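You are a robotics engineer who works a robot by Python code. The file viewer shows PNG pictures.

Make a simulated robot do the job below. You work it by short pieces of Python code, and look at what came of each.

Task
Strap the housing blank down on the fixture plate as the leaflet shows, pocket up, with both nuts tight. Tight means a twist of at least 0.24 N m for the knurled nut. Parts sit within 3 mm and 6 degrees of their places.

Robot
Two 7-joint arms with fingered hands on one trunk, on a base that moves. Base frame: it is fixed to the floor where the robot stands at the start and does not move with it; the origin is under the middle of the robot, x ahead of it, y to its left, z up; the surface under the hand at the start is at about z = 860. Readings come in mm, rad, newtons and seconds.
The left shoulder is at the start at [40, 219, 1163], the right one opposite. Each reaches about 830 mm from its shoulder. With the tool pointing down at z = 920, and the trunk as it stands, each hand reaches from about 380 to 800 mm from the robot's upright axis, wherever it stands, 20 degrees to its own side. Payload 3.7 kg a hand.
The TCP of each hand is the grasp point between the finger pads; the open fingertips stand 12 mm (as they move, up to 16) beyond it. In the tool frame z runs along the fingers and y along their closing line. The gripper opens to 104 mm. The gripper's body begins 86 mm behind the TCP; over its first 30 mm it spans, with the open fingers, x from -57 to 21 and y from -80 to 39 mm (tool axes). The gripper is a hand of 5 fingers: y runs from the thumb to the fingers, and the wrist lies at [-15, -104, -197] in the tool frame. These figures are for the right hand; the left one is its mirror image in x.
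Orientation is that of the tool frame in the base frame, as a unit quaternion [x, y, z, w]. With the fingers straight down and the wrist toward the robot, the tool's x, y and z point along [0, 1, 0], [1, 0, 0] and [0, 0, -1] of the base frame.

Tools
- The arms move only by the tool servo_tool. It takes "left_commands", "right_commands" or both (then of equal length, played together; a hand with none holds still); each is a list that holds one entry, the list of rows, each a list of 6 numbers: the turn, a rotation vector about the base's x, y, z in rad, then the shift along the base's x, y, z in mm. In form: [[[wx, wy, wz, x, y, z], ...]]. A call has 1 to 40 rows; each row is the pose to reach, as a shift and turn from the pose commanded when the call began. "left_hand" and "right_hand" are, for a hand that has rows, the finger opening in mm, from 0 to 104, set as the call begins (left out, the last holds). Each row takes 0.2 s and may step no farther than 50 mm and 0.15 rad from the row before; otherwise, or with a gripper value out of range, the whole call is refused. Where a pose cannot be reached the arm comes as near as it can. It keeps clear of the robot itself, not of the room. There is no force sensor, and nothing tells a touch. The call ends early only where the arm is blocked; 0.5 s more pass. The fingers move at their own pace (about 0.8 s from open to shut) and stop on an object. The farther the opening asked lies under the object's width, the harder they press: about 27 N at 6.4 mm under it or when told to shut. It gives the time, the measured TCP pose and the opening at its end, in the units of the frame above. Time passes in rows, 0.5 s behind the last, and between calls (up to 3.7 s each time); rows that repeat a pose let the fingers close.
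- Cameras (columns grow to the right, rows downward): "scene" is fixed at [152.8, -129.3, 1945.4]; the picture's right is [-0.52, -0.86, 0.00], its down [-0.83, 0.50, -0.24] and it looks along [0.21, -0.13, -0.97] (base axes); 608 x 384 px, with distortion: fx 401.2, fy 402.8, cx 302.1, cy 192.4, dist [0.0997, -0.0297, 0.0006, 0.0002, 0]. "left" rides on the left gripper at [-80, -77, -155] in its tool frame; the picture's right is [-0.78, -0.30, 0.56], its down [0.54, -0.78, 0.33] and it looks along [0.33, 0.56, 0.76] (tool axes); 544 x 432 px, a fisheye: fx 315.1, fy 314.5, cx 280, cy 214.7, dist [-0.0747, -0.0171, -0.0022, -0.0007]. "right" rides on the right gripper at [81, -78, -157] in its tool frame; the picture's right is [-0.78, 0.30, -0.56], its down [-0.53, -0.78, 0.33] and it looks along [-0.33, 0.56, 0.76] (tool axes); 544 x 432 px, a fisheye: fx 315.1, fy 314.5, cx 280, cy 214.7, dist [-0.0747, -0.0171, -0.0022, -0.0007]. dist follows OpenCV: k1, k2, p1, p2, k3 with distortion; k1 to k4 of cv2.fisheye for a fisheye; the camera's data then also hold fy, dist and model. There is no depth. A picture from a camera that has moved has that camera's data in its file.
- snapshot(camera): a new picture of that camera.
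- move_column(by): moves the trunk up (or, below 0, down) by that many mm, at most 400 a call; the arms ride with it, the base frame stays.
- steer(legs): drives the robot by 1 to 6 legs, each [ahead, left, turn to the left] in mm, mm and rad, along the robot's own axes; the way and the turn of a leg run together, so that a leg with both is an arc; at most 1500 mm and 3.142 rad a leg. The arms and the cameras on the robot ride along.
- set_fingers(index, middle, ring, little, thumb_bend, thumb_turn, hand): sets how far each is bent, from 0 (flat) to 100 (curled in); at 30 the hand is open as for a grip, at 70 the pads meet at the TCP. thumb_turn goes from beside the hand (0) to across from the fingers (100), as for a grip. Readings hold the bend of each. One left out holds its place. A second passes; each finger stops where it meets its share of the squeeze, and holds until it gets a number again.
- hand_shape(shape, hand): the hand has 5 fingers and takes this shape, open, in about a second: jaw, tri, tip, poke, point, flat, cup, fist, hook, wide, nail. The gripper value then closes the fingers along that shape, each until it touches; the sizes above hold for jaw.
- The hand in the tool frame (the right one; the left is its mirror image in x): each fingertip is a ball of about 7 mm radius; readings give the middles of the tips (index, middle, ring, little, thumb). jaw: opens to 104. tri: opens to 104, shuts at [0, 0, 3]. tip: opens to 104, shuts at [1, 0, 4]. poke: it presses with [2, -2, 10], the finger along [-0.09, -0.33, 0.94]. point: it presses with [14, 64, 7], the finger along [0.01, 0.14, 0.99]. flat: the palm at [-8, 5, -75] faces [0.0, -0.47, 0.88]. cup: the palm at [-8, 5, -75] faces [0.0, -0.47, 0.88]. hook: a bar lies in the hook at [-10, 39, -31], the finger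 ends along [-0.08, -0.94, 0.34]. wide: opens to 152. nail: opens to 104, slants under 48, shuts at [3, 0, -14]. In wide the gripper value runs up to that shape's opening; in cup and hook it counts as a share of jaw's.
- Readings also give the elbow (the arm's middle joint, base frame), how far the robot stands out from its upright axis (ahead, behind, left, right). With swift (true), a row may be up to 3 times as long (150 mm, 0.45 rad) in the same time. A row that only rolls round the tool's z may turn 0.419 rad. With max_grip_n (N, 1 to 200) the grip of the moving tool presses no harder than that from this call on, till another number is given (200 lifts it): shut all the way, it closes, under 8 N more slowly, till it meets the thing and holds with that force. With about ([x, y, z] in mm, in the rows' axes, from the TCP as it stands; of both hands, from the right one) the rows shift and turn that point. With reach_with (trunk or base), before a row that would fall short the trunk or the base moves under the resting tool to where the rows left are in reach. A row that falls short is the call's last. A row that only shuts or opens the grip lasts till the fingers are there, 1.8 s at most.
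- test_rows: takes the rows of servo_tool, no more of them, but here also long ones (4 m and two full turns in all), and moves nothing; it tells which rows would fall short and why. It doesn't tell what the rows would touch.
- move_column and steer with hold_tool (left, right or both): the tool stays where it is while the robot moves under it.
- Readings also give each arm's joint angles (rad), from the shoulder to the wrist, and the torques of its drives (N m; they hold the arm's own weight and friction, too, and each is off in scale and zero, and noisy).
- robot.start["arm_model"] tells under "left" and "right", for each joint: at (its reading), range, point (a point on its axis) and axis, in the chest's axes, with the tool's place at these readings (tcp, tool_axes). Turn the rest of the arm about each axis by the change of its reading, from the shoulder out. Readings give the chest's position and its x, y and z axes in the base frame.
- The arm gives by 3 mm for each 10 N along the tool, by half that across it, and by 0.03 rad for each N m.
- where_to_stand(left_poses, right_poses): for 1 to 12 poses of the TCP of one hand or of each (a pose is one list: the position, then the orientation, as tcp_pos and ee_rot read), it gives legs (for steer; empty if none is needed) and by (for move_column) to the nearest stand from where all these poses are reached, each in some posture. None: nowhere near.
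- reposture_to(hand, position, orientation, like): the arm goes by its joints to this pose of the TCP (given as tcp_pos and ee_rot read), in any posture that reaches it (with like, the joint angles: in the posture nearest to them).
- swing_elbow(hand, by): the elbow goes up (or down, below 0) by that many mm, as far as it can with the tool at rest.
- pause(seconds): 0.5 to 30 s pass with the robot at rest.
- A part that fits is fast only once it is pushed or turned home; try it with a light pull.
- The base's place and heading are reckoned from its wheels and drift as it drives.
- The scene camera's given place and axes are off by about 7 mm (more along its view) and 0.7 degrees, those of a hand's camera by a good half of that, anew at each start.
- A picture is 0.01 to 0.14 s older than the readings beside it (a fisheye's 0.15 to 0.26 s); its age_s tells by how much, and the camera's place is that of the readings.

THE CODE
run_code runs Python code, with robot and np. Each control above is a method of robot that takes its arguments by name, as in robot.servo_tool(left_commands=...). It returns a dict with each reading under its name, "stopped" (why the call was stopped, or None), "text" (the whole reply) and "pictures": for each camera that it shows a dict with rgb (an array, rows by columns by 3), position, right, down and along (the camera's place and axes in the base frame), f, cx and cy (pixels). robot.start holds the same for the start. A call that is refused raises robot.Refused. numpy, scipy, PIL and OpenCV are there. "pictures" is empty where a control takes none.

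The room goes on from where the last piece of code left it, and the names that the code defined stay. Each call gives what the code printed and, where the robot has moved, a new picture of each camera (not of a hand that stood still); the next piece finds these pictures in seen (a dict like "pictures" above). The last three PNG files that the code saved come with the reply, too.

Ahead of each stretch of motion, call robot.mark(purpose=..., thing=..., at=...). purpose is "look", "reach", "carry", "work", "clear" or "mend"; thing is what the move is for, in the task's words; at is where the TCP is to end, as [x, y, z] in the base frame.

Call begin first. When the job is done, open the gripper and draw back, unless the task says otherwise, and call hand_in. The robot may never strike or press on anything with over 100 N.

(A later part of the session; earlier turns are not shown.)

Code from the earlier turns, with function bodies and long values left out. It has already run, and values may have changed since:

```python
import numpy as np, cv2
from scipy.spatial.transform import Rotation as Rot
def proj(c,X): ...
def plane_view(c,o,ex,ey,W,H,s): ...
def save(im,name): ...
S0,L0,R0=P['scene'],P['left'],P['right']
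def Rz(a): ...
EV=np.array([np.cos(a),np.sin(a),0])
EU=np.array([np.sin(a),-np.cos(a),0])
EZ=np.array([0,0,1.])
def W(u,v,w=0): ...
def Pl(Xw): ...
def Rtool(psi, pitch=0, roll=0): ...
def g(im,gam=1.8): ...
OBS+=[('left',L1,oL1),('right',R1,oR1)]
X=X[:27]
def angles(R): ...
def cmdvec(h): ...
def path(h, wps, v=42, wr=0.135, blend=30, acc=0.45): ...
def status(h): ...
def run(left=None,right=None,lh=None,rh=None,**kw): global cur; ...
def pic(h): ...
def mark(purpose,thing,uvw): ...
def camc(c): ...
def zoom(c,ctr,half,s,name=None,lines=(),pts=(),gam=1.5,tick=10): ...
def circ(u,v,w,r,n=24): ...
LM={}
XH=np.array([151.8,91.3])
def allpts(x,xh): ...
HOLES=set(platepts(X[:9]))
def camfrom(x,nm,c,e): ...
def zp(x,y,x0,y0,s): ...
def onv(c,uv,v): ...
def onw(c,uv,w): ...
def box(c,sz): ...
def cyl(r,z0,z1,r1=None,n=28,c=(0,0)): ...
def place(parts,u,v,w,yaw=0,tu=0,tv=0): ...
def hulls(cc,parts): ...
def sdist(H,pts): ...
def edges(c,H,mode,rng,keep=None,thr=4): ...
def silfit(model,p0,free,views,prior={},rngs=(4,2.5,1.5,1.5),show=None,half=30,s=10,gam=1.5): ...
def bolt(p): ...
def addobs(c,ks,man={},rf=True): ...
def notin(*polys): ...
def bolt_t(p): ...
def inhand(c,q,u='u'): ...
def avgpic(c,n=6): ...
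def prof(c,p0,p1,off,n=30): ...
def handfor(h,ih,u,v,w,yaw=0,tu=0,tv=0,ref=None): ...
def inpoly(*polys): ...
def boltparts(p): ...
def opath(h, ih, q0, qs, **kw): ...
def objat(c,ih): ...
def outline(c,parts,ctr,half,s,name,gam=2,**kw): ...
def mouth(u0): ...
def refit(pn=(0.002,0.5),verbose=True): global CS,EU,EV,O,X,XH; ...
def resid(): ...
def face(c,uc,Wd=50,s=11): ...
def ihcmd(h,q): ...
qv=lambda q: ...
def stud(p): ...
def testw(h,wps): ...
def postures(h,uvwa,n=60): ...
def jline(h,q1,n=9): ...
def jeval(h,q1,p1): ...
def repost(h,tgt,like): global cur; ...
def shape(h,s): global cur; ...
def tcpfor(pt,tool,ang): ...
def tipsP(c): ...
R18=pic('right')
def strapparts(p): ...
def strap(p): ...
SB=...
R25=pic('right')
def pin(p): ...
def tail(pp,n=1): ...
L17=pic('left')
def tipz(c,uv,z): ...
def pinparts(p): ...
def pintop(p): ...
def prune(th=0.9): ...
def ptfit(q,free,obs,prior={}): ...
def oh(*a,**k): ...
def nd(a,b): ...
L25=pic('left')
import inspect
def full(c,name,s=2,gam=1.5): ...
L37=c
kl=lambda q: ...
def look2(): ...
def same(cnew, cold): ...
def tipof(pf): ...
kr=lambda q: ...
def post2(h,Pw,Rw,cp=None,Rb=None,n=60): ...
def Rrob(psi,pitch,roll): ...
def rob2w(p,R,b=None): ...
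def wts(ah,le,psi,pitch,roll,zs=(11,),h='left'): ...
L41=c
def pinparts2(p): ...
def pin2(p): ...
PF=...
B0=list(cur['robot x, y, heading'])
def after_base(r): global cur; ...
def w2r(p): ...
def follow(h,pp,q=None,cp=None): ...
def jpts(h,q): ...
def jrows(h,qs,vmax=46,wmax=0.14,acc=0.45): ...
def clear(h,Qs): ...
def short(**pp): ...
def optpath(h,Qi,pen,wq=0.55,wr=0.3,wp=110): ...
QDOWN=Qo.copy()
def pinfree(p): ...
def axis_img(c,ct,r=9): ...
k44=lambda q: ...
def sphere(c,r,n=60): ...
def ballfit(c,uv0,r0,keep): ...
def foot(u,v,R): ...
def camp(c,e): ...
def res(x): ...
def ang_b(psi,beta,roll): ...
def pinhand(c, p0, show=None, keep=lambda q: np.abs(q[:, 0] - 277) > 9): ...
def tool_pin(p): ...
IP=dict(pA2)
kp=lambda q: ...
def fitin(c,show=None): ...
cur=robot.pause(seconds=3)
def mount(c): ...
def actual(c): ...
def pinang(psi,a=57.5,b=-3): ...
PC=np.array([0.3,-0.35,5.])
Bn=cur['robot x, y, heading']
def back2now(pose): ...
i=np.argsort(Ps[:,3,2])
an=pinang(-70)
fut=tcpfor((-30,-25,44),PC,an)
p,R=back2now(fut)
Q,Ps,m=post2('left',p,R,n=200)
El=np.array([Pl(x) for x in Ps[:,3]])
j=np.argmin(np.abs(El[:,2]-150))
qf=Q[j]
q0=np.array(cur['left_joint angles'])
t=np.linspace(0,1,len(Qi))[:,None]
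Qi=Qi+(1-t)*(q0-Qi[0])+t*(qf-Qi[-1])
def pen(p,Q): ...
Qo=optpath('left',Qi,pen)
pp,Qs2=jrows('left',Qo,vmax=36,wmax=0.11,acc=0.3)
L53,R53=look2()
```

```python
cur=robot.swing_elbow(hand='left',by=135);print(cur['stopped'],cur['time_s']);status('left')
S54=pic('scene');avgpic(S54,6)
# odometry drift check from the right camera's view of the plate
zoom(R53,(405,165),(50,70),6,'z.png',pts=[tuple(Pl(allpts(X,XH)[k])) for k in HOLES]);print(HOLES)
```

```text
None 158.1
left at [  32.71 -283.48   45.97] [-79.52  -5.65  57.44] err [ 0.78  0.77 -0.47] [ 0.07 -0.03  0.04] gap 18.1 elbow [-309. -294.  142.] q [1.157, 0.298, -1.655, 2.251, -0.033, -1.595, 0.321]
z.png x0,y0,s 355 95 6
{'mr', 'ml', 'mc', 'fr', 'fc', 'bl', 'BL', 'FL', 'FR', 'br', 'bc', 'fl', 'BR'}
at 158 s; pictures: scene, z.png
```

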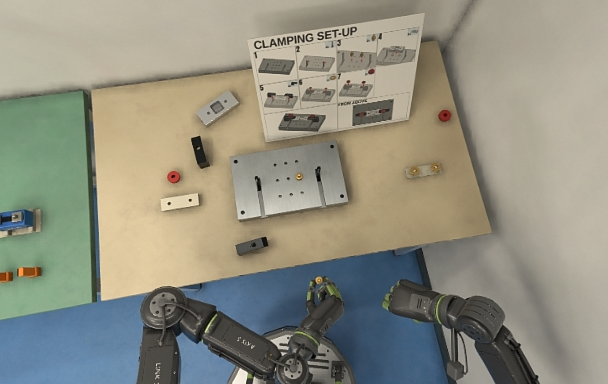

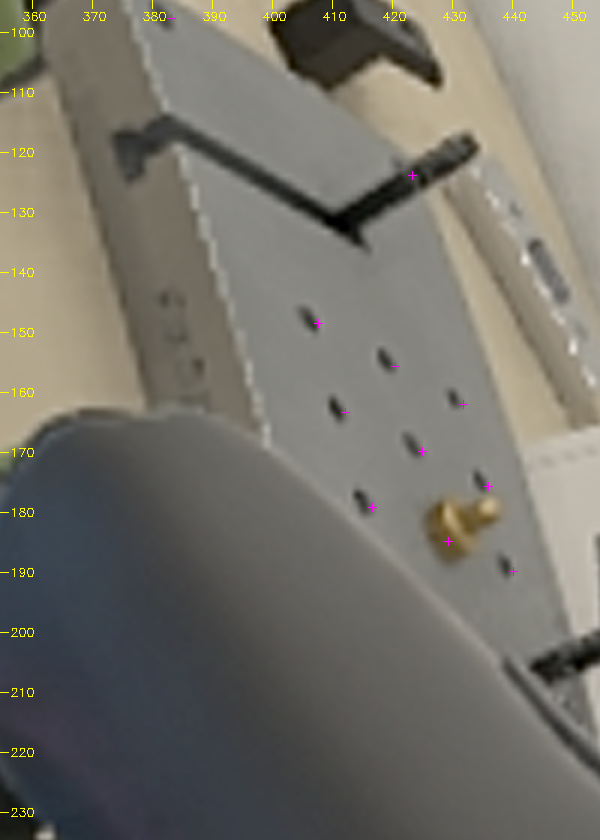

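```python
bx,by,bh=cur['robot x, y, heading'];th=B0[2]-bh+0.004
d=Rz(bh).T@np.array([B0[0]-bx,B0[1]-by,0])
V=np.array([[np.sin(th)/th,-(1-np.cos(th))/th],[(1-np.cos(th))/th,np.sin(th)/th]]);leg=np.r_[np.linalg.solve(V,d[:2]),th];print(leg)
after_base(robot.steer(legs=[[float(x) for x in leg]]))
L55,R55=look2();f4=fitin(L55);S55=pic('scene');avgpic(S55,8)
pts=[tuple(Pl(allpts(X,XH)[k])) for k in HOLES]
zoom(L55,(300,270),(70,110),5,'l.png',pts=pts,gam=2);zoom(R55,(290,180),(90,110),5,'r.png',pts=pts,gam=2);
```

```text
[237.73  -9.77   0.25]
left at [-32.1  -25.29  47.07] [-65.19  -5.49  57.44] err [0. 0. 0.] [0. 0. 0.] gap 18.1 elbow [-364. -123.  142.] q [1.155, 0.3, -1.651, 2.253, -0.031, -1.595, 0.318]
right at [154.88 -65.21  62.77] [78.46  0.03  0.11] err [0. 0. 0.] [0. 0. 0.] gap 30.1 elbow [ 413. -284.  138.] q [0.632, 1.0, -0.403, 2.056, 1.662, -1.506, -0.585]
160.7 None [42.7, -39.6, -0.366] [447.0, 344.0, 357.0, 563.0] [41.5, -39.3, 1161.5] [-400.0, 72.0]
{'x': (-0.33, 0.09), 'y': (-0.36, 0.07), 'b': (-2.8, 0.57), 'a': (58.19, 1.19)} n [126] med 0.27
l.png x0,y0,s 230 160 5
r.png x0,y0,s 200 70 5
at 161 s; pictures: scene, right, left, l.png, r.png
```

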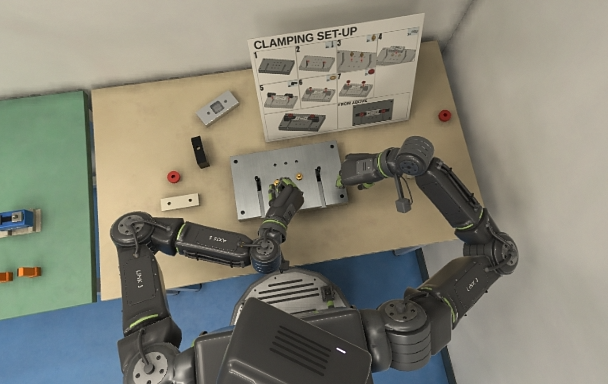

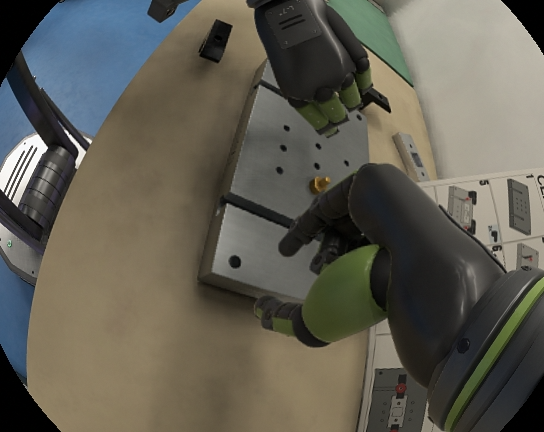

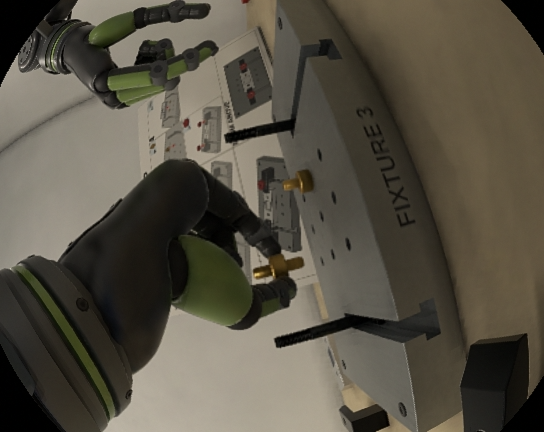

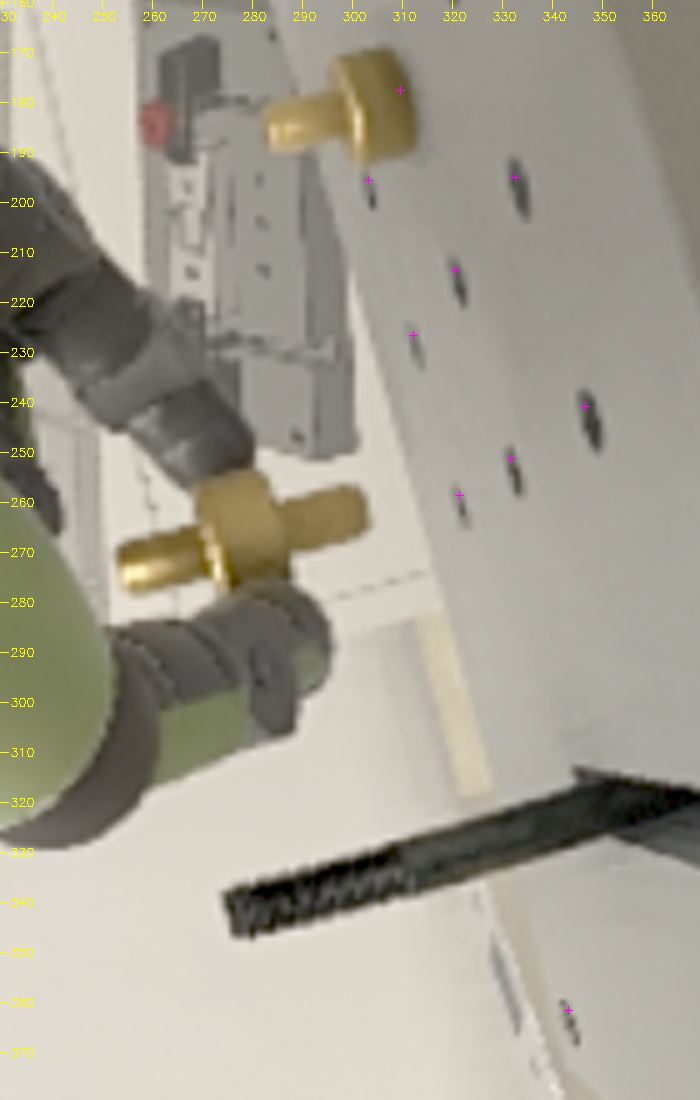

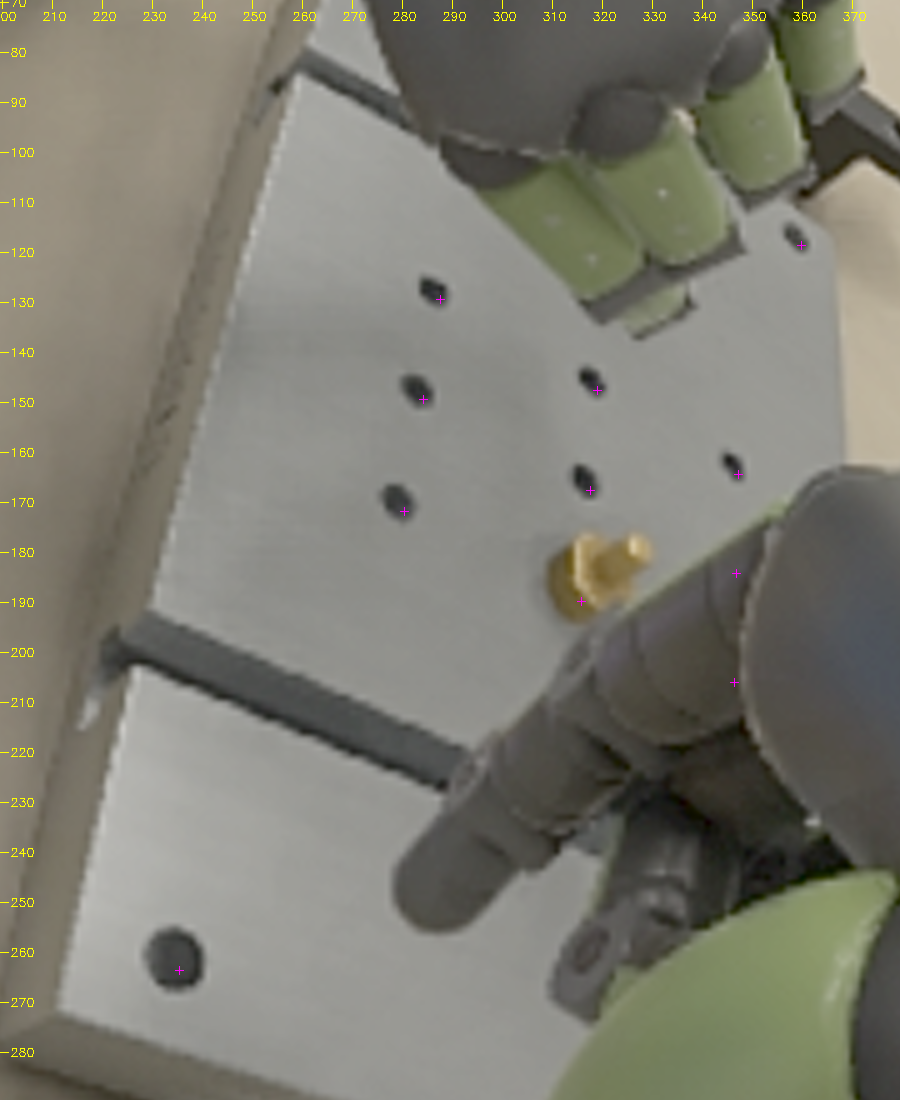

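```python
import copy
Xold=X.copy();LMold={k:Pl(v) for k,v in LM.items()}
Rd=Rz(X[29]);td=np.r_[X[27:29],0];done=set()
for nm,c,o in OBS:
    if id(c) in done: continue
    done.add(id(c))
    if c.get('pre') or nm=='scene':
        c['position']=Rd@np.asarray(c['position'])+td
        for k in('right','down','along'):c[k]=Rd@np.asarray(c[k])
        if 'tcp' in c:c['tcp']=Rd@c['tcp']+td
        if 'Rt' in c:c['Rt']=Rd@c['Rt']
    c['pre']=True
X[27:30]=0
print([(i,nm) for i,(nm,c,o) in enumerate(OBS) if nm=='scene'],len(OBS))
addobs(R55,['fl','fc','fr','ml','mc','bl','FR','BL'],{},rf=False)
addobs(L55,['fl','fc','fr','ml','mc','FL','FR'],{},rf=False);print(OBS[-1][2])
refit();print(X[27:30])
print({k:np.round(Pl(LM[k])-LMold[k],1).tolist() for k in list(LM)[:6]})
```

```text
[(0, 'scene')] 50
{'ml': array([332.44, 254.08]), 'mc': array([321.31, 216.  ]), 'fl': array([347.75, 243.64]), 'fc': array([333.48, 197.18]), 'fr': array([319.21, 154.4 ]), 'FL': array([402.24, 409.11]), 'FR': array([279.12,  23.18])}
plate [ 429.86 -255.87  895.48   -0.36   29.92   44.95  134.85   71.97    0.15] -20.65 [148.72  88.99] sd [0.52 0.51 0.4 ]
left [ 0.31 -0.54 -0.13] [  4.35  -0.08 -11.89] sd [0.04 0.04 0.04] [0.33 0.32 0.41]
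right [ 0.04  0.34 -0.24] [-0.73 -2.75 -3.29] sd [0.04 0.04 0.04] [0.29 0.33 0.45]
cost 316.4 last noise [ 0.04 -0.07 -0.13] [ 0.17 -0.85 -0.29] {'ml': [0.1, -0.1], 'mc': [-0.0, -0.1], 'fl': [-0.1, 0.0], 'fc': [-0.1, 0.1], 'fr': [-0.1, 0.2], 'FL': [0.0, -0.1], 'FR': [0.2, -0.2]}
[-0.79  0.79  0.  ]
{'kh1': [0.0, 0.0, -0.0], 'kh2': [0.0, -0.0, -0.1], 'sAh': [0.0, -0.0, -0.0], 'sBh': [-0.0, 0.0, 0.0], 'nR': [-0.1, -0.1, 0.1], 'nL': [0.0, 0.0, -0.0]}
at 161 s; pictures: none, as the robot has not moved
```

```python
f4=fitin(L55)
p_,Ra=actual(L55);print('tcp',Pl(p_),angles(Ra),'collar',Pl(p_+Ra@[f4['x'],f4['y'],f4['z']]))
pB=dict(PF);pB.update(u=29.92,v=0,w=0,hc=10,hp=12,rc=8.5,rp=3.7,tu=0,tv=0)
avgpic(S55,20)
outline(S55,tool_pin(f4)+pin2(pB)[:2],(288,180),(24,16),22,'z.png',gam=1.5,pts=[tuple(Pl(allpts(X,XH)[k])) for k in HOLES])
zoom(S55,(288,180),(24,16),22,'z2.png',gam=1.5);
```

```text
{'x': (-0.43, 0.09), 'y': (-0.27, 0.07), 'b': (-2.8, 0.57), 'a': (58.01, 1.18)} n [126] med 0.3
tcp [-29.37 -24.3   45.43] [-65.47  -5.5   57.55] collar [-30.83 -20.58  42.38]
z.png [264 164] 22
z2.png x0,y0,s 264 164 22
at 161 s; pictures: z.png, z2.png
```

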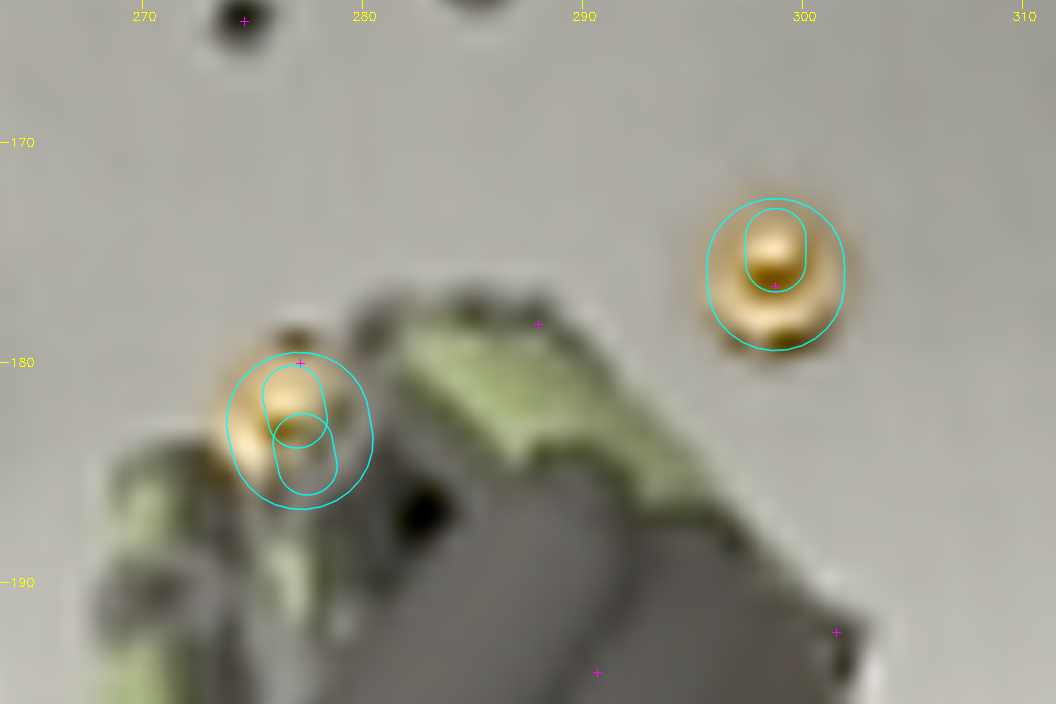

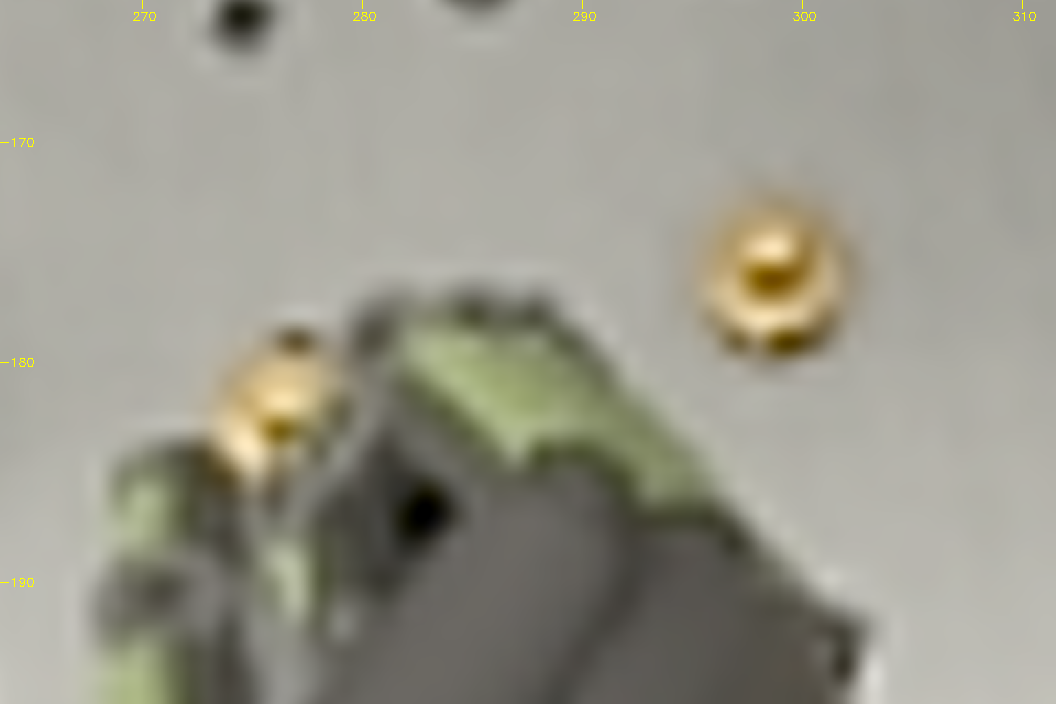

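```python
M=np.c_[EU,EV,EZ]
def pinw(c,f):
    p_,Ra=actual(c);a_,b_=np.radians([f['a'],f['b']]);d=M.T@Ra@np.array([-np.sin(a_)*np.cos(b_),np.sin(b_),np.cos(a_)*np.cos(b_)]);ce=Pl(p_+Ra@[f['x'],f['y'],f['z']]);return ce,d,ce+17*d
IP.update(z=5.4,x=-0.2,y=-0.1,a=57.7,b=-2.8);f4=fitin(L55)
ce,d,tip=pinw(L55,f4);print(ce,d,tip)
c0=cmdvec('left');tg=c0+np.r_[np.array([-29.92,0,4.5])-tip,0,0,0];print(c0,tg)
pp=tail(path('left',[c0+[0.5,12,-6,0,0,0],tg],v=10,blend=8));print(short(left=pp))
run(left=pp)
L56,R56=look2()
addobs(L56,['fl','fc','fr','mc','FL','FR'],{},rf=False);refit(verbose=False);M=np.c_[EU,EV,EZ]
f5=fitin(L56);print(pinw(L56,f5))
zoom(L56,(295,262),(50,50),10,'l.png',lines=[circ(-29.92,0,0,4.15)],gam=2)
S56=pic('scene');avgpic(S56,20)
a=outline(S56,tool_pin(f5)+pin2(pB)[:2],(288,178),(20,10),24,None,gam=1.5);b=zoom(S56,(288,178),(20,10),24,None,gam=1.5);save(np.vstack([a,b]),'z.png')
```

```text
{'x': (-0.21, 0.08), 'y': (-0.05, 0.07), 'b': (-2.93, 0.55), 'a': (58.16, 1.14)} n [126] med 0.21
[-30.78 -20.08  42.37] [ 0.   -0.01 -1.  ] [-30.73 -20.21  25.37]
[-30.85 -24.41  47.12 -65.29  -5.49  57.44] [-30.04  -4.2   26.25 -65.29  -5.49  57.44]
every row is in reach
t 162.2 rows 7 stopped None
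["left joints allow a turn about the tool's z of: [2.618, -1.92]"]
left at [-28.9   -3.48  25.02] [-65.29  -5.49  57.44] err [ 1.14  0.72 -1.23] [ 0. -0.  0.] gap 18.1 elbow [-366. -126.  134.] q [1.133, 0.321, -1.665, 2.169, -0.063, -1.492, 0.326]
{'x': (-0.15, 0.09), 'y': (-0.27, 0.07), 'b': (-2.96, 0.58), 'a': (58.38, 1.19)} n [125] med 0.29
(array([-29.83,  -0.35,  23.18]), array([ 0.01, -0.01, -1.  ]), array([-29.73,  -0.59,   6.18]))
l.png x0,y0,s 245 212 10
at 162 s; pictures: scene, left, l.png, z.png
```

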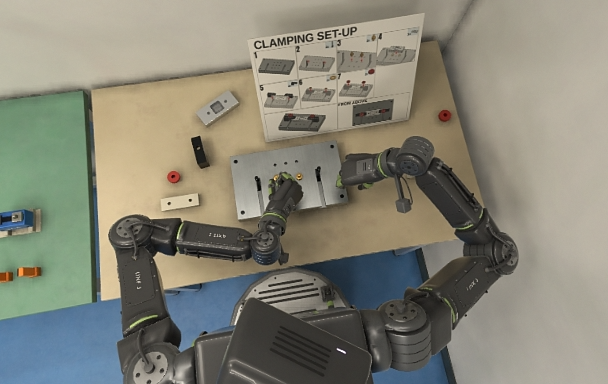

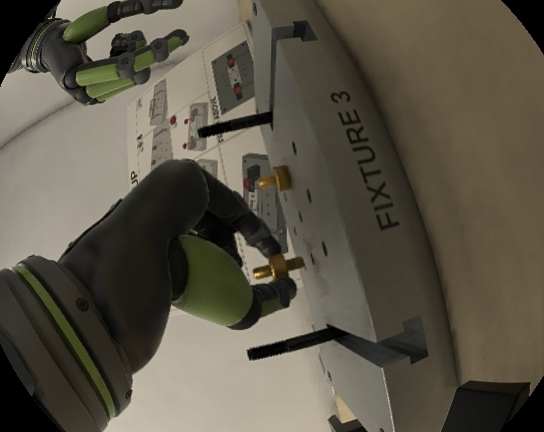

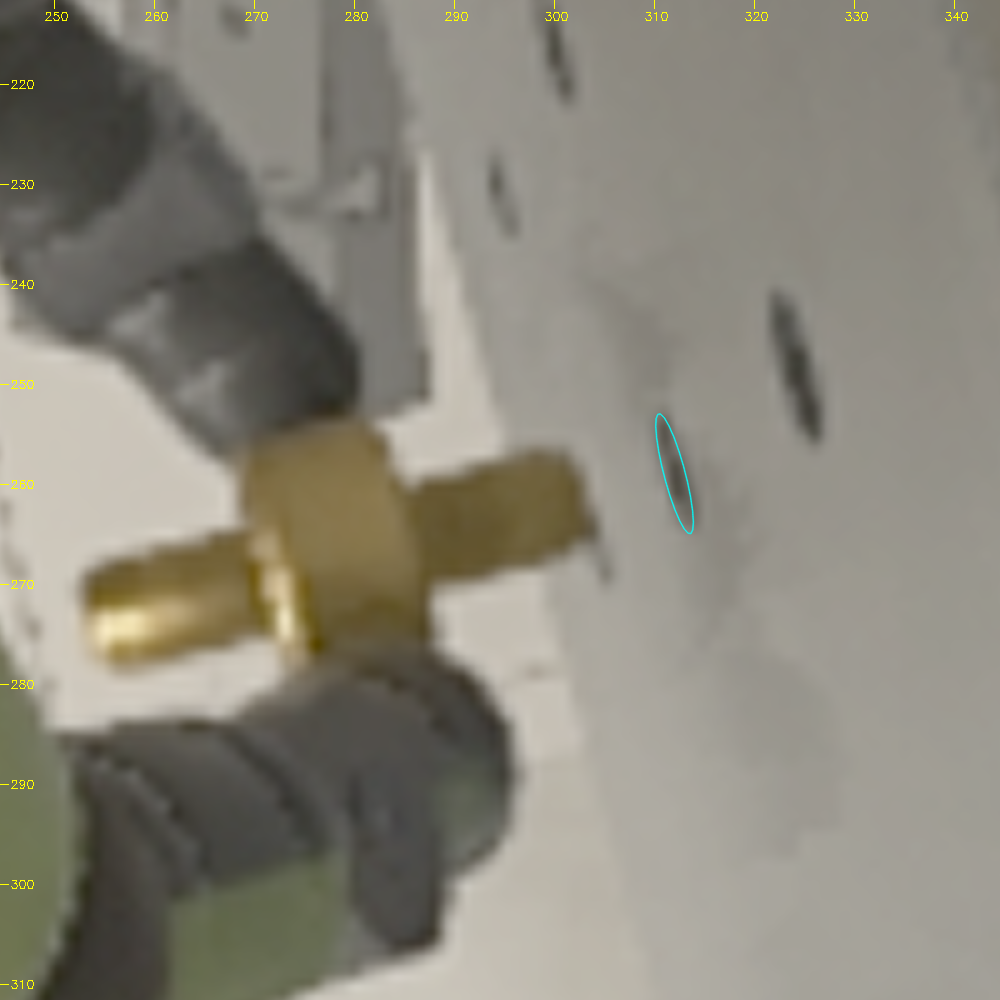

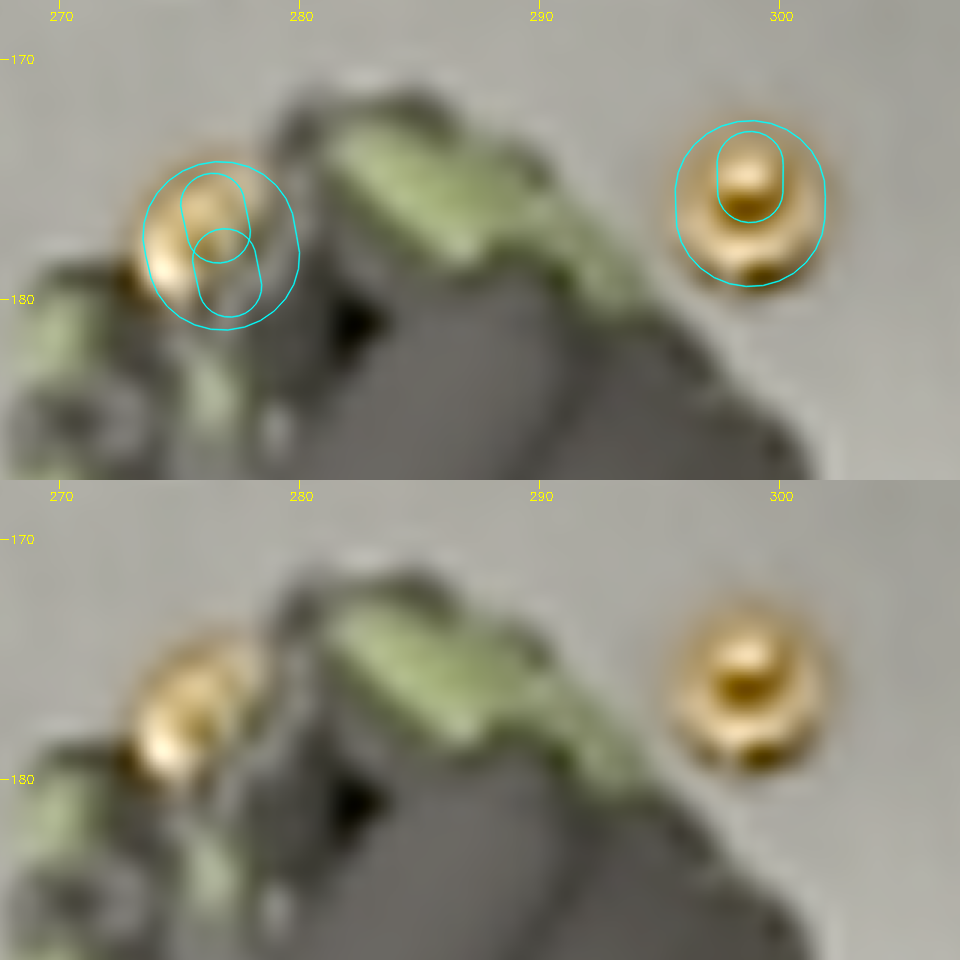

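```python
c0=cmdvec('left');mark('work','brass pin',c0+[0,0,-12,0,0,0])
run(left=[c0+[-0.15,0.5,d,0,0,0] for d in(-2,-4.5,-7,-9.5,-9.5)])
L57=pic('left');avgpic(L57,4)
addobs(L57,['fl','fc','fr','FL'],{},rf=False);refit(verbose=False);M=np.c_[EU,EV,EZ]
kp0=kp;kp=lambda q:kp0(q)&(q[:,0]<294)
f6=fitin(L57);print(pinw(L57,f6),L57['tips'][[0,4]])
outline(L57,tool_pin(f6),(285,266),(45,45),10,'l.png',lines=[circ(-29.92,0,0,4.15)],gam=2);
```

```text
t 163.3 rows 5 stopped None
["left joints allow a turn about the tool's z of: [2.443, -1.92]"]
left at [-29.69  -1.94  17.03] [-65.34  -5.49  57.44] err [0.2  1.41 0.07] [ 0. -0.  0.] gap 18.1 elbow [-367. -126.  131.] q [1.117, 0.326, -1.681, 2.155, -0.087, -1.477, 0.335]
{'x': (-0.2, 0.15), 'y': (-0.19, 0.1), 'b': (-2.91, 0.92), 'a': (61.09, 1.79)} n [89] med 0.3
(array([-30.1 ,   1.03,  12.62]), array([ 0.03, -0.06, -1.  ]), array([-29.6 ,   0.08,  -4.34])) [[  0.5  15.3   4.2]
 [  0.5 -15.    2.5]]
l.png [240 221] 10
at 163 s; pictures: scene, left, l.png
```

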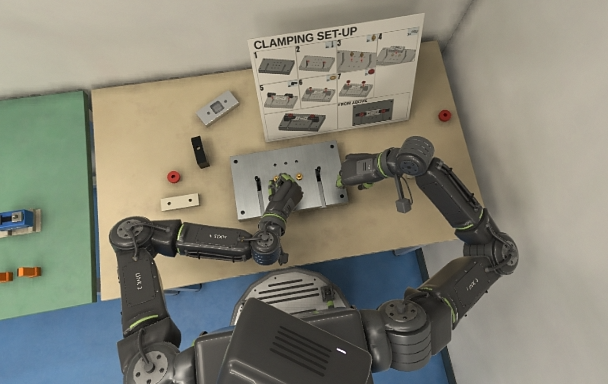

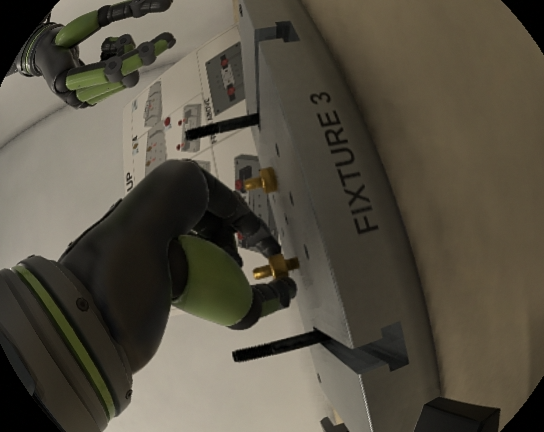

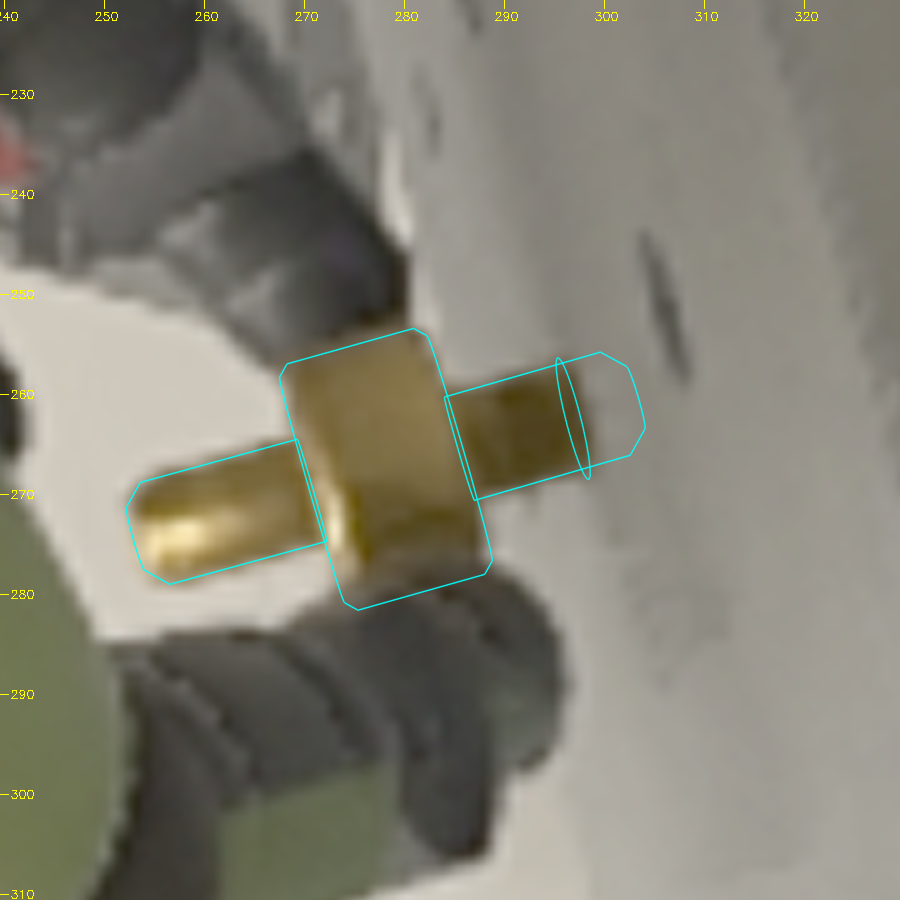

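```python
c0=cmdvec('left')
run(left=[c0+[0,-0.3,-2,0,0,0],c0+[0,-0.4,-3.8,0,0,0]])
c0=cmdvec('left');mark('clear','brass pin',c0)
run(left=[c0],lh=34)
L58=pic('left');avgpic(L58,4)
addobs(L58,['fl','fc','fr','FL'],{},rf=False);refit(verbose=False);M=np.c_[EU,EV,EZ]
pa=dict(pB);pa.update(u=-29.92)
pf=silfit(lambda p:pin2(p)[:2],pa,['u','w'],[(L58,'brass')],rngs=(6,4,2,1.5),show='z.png',half=36,s=12,gam=2)
pf=silfit(lambda p:pin2(p)[:2],pB,['u','w'],[(L58,'brass')])
```

```text
t 164.0 rows 2 stopped None
["left joints allow a turn about the tool's z of: [2.443, -1.92]"]
left at [-30.35  -3.26  12.02] [-65.41  -5.49  57.44] err [-0.69  0.2  -1.03] [ 0. -0.  0.] gap 18.1 elbow [-372. -130.  128.] q [1.108, 0.328, -1.686, 2.152, -0.098, -1.471, 0.339]
t 165.3 rows 1 stopped None
["left joints allow a turn about the tool's z of: [2.443, -1.92]"]
left at [-30.67  -3.27  12.02] [-65.41  -5.49  57.44] err [-1.01  0.19 -1.03] [ 0. -0.  0.] gap 35.7 elbow [-372. -130.  128.] q [1.108, 0.328, -1.686, 2.152, -0.098, -1.471, 0.339]
{'u': (-29.34, 0.06), 'w': (-1.32, 0.08)} n [136] med 0.29
{'u': (30.52, 0.06), 'w': (-1.2, 0.09)} n [121] med 0.2
at 165 s; pictures: scene, left, z.png
```

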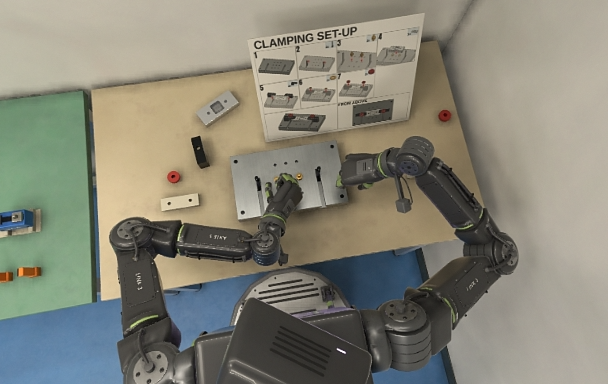

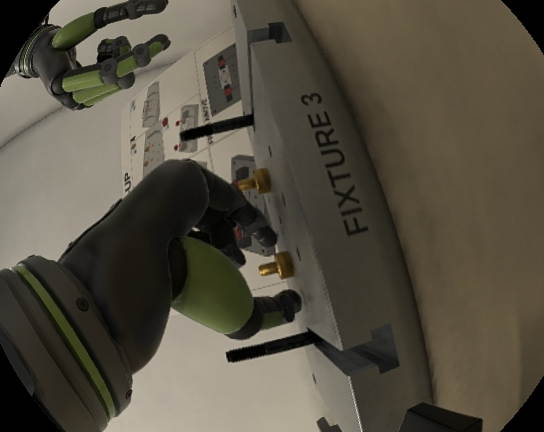

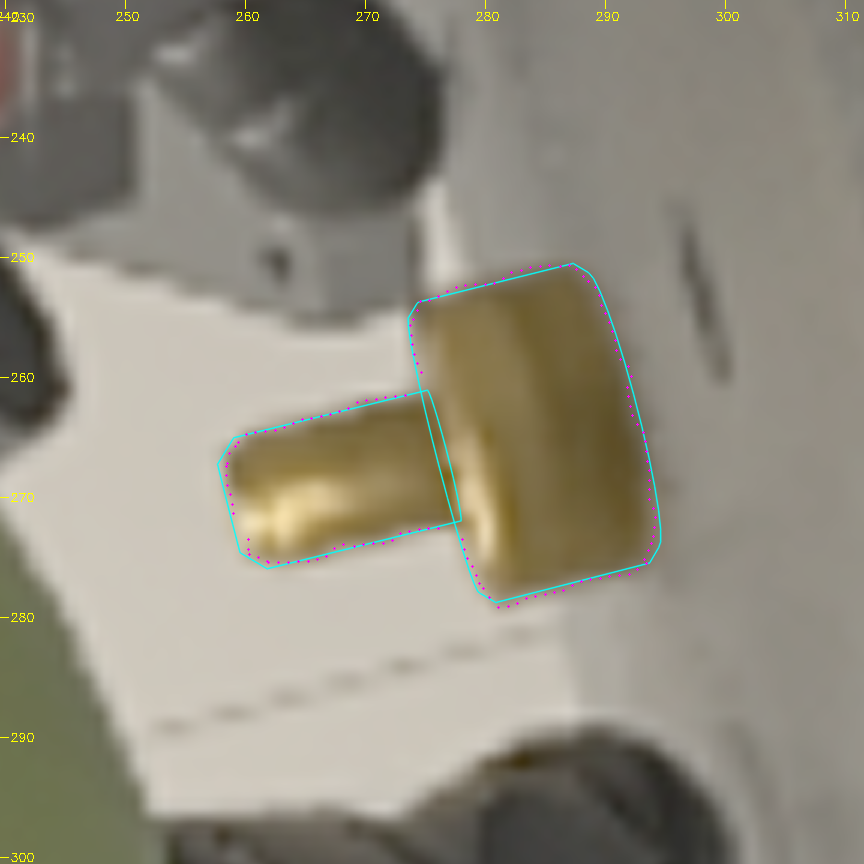

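```python
for i in(-1,-2):OBS[i][2].clear()
refit(verbose=False);M=np.c_[EU,EV,EZ]
print({k:np.round(Pl(v),1).tolist() for k,v in LM.items()})
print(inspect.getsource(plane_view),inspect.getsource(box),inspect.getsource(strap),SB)
names={id(v):k for k,v in list(globals().items()) if isinstance(v,dict) and 'rgb' in v and k[0] in'LRS' and k[1:].isdigit()}
ctr=W(-167,248,-16)
for nm,c,o in OBS:
    cc=camc(c);uv=proj(cc,ctr);dist=np.linalg.norm(cc['position']-ctr)
    if 20<uv[0]<524 and 20<uv[1]<412:print(names.get(id(c)),np.round(uv),round(dist),round(float(np.degrees(np.arcsin((cc['position']-ctr)[2]/dist)))),end=' | ')
```

```text
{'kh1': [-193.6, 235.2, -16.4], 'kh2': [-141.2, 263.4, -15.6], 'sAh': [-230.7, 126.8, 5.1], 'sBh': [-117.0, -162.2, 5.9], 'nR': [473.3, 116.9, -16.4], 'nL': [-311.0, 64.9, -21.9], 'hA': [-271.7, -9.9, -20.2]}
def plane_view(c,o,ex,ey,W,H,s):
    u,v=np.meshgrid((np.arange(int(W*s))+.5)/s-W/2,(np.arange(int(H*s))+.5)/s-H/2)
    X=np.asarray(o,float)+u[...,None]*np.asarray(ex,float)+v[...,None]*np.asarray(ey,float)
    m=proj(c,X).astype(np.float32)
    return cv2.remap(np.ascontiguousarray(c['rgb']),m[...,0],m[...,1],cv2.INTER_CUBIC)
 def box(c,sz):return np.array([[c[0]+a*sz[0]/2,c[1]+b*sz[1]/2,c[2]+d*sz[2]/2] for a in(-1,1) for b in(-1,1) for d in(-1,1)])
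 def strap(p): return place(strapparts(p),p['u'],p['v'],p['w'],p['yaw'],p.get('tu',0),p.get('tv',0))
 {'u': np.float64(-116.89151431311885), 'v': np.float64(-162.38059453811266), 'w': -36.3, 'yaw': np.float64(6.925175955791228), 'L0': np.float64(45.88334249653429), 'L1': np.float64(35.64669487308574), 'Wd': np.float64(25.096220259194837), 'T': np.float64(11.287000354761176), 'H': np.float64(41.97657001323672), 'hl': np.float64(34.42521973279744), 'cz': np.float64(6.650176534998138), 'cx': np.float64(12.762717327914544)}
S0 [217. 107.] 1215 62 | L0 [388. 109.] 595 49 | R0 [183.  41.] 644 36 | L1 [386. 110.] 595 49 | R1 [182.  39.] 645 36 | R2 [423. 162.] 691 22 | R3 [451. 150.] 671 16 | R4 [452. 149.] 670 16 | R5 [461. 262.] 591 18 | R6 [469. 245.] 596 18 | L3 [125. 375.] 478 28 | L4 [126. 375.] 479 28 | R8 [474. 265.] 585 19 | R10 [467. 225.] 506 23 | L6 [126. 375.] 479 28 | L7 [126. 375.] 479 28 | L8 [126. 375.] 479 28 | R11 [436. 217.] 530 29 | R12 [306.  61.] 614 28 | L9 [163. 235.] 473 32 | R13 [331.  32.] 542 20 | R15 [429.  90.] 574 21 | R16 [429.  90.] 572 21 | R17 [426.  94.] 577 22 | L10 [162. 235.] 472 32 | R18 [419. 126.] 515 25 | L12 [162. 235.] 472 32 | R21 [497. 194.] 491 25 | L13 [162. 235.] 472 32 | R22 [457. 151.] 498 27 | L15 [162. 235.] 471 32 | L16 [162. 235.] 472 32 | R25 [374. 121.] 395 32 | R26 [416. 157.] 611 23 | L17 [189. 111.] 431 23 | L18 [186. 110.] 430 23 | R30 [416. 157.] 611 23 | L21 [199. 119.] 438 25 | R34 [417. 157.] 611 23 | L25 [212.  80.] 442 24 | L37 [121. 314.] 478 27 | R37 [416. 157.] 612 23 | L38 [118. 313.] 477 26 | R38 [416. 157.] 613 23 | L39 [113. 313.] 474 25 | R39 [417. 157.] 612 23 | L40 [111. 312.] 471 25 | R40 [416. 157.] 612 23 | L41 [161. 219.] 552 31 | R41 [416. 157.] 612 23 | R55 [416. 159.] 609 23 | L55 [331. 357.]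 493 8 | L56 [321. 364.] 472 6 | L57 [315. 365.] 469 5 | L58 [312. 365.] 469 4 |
at 165 s; pictures: none, as the robot has not moved
```

```python
def topview(c,u,v,w,yaw,Wd,H,s,gam=1.5):
    ex=Rz(np.radians(yaw))@EU;ey=-(Rz(np.radians(yaw))@EV);return g(plane_view(camc(c),W(u,v,w),ex,ey,Wd,H,s),gam)
ims=[topview(c,-167.4,249.3,-16,28.3,150,80,4,gm) for c,gm in((S55,1),(L0,1.3),(R25,1.3),(L25,1.3),(L17,1.3),(R18,1.3))]
save(np.vstack([np.hstack(ims[i:i+2]) for i in(0,2,4)]),'z.png')
ey=-(np.sin(np.radians(30))*EV+np.cos(np.radians(30))*EZ)
lo=W(170,130,-36)-ey*150
ims=[g(plane_view(camc(c),lo,EU,ey,450,320,2.6),1.3) for c in(L37,)]
save(ims[0],'l.png')
save(g(plane_view(camc(L41),lo,EU,ey,450,320,2.6),1.3),'r.png')
```

```text
at 165 s; pictures: z.png, l.png, r.png
```

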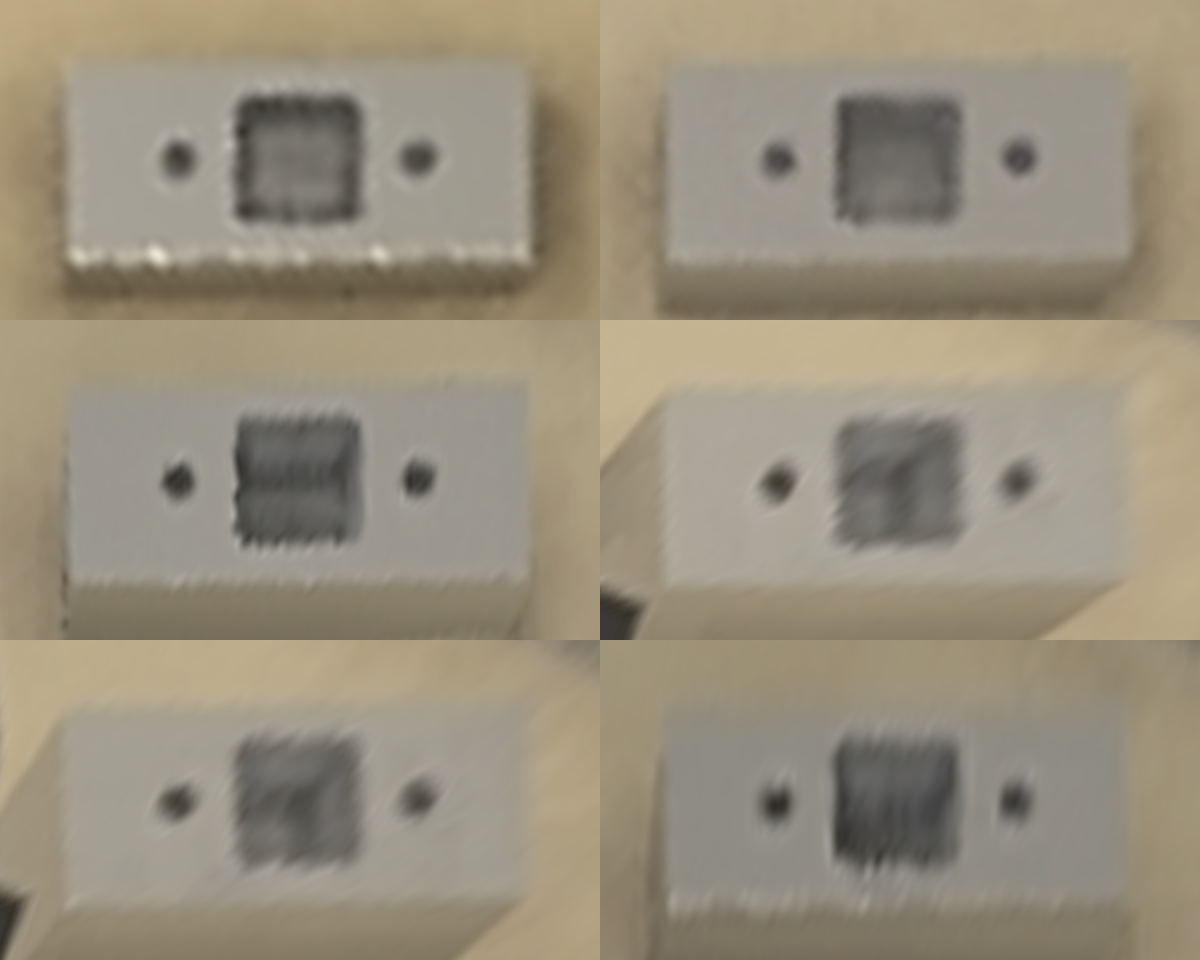

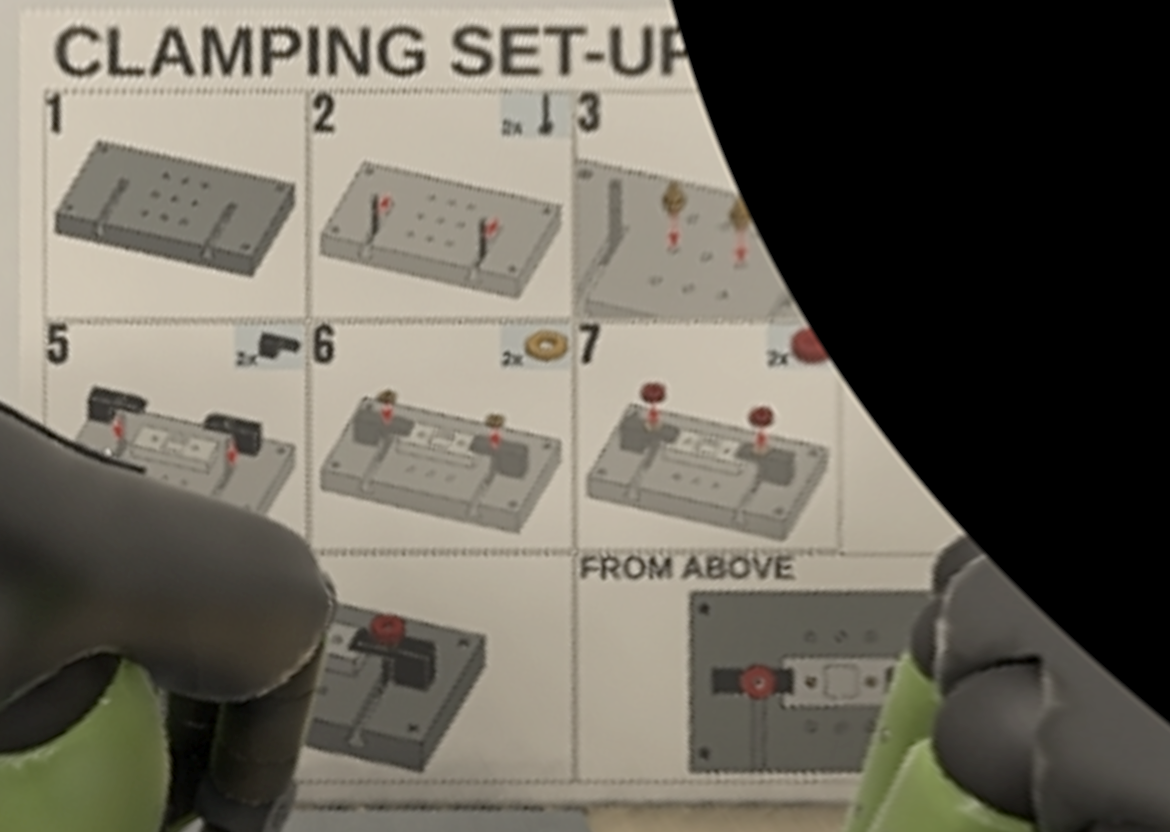

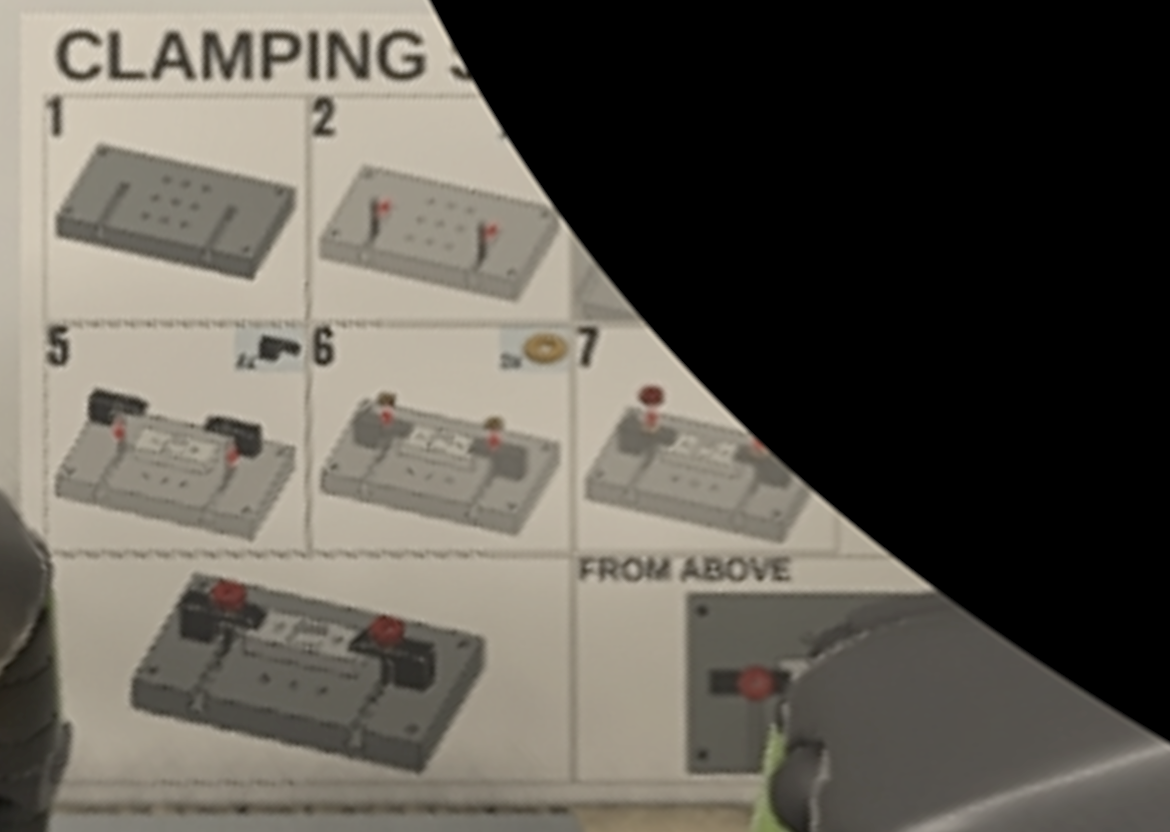

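```python
def leafdist(P):
    P=np.atleast_2d(P);s=(P[:,1]-130)*0.5+(P[:,2]+36)*0.866;n=-(P[:,1]-130)*0.866+(P[:,2]+36)*0.5
    du=np.maximum(0,np.maximum(-50-P[:,0],P[:,0]-388));ds=np.maximum(0,np.maximum(-s,s-318));dn=np.where(n>0,n,np.minimum(0,n+5))
    return np.sqrt(du**2+ds**2+dn**2)
def handpts(h,pose):
    s=-1 if h=='left' else 1;R=M.T@Rtool(*pose[3:])
    T={'cam':[s*79,-82,-172] if h=='left' else [s*84,-84,-168],'kn':[s*10,40,-70],'kn2':[-s*45,35,-75],'wr':[-s*15,-104,-197],'tip':[0,0,3]}
    return {k:np.array(pose[:3])+R@np.array(v,float) for k,v in T.items()}
for a in((28.4,-2,0),(28.4,-4,-5),(28.4,-4,-8)):
    hp=handpts('left',np.r_[-167.6,249.3,-22.5,a]);print(a,np.round(hp['cam']),leafdist(hp['cam']))
cc=camc(L55);cpos=Pl(cc['position'])
a=zoom(S55,(270,262),(30,24),10,None);b=zoom(R55,(165,24),(30,24),10,None,pts=[tuple(cpos)],gam=2)
sc=pic('scene');save(np.hstack([a,b]),'z.png')
zoom(R53,(170,24),(30,24),14,'z2.png',pts=[tuple(Pl(camc(L53)['position']))],gam=2);print(np.linalg.norm(camc(L53)['position']-camc(R53)['position']))
```

```text
(28.4, -2, 0) [-56. 210. 147.] [23.28]
(28.4, -4, -5) [-66. 197. 150.] [38.22]
(28.4, -4, -8) [-74. 193. 153.] [46.72]
z2.png x0,y0,s 140 0 14
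318.90551226751234
at 165 s; pictures: z.png, z2.png
```

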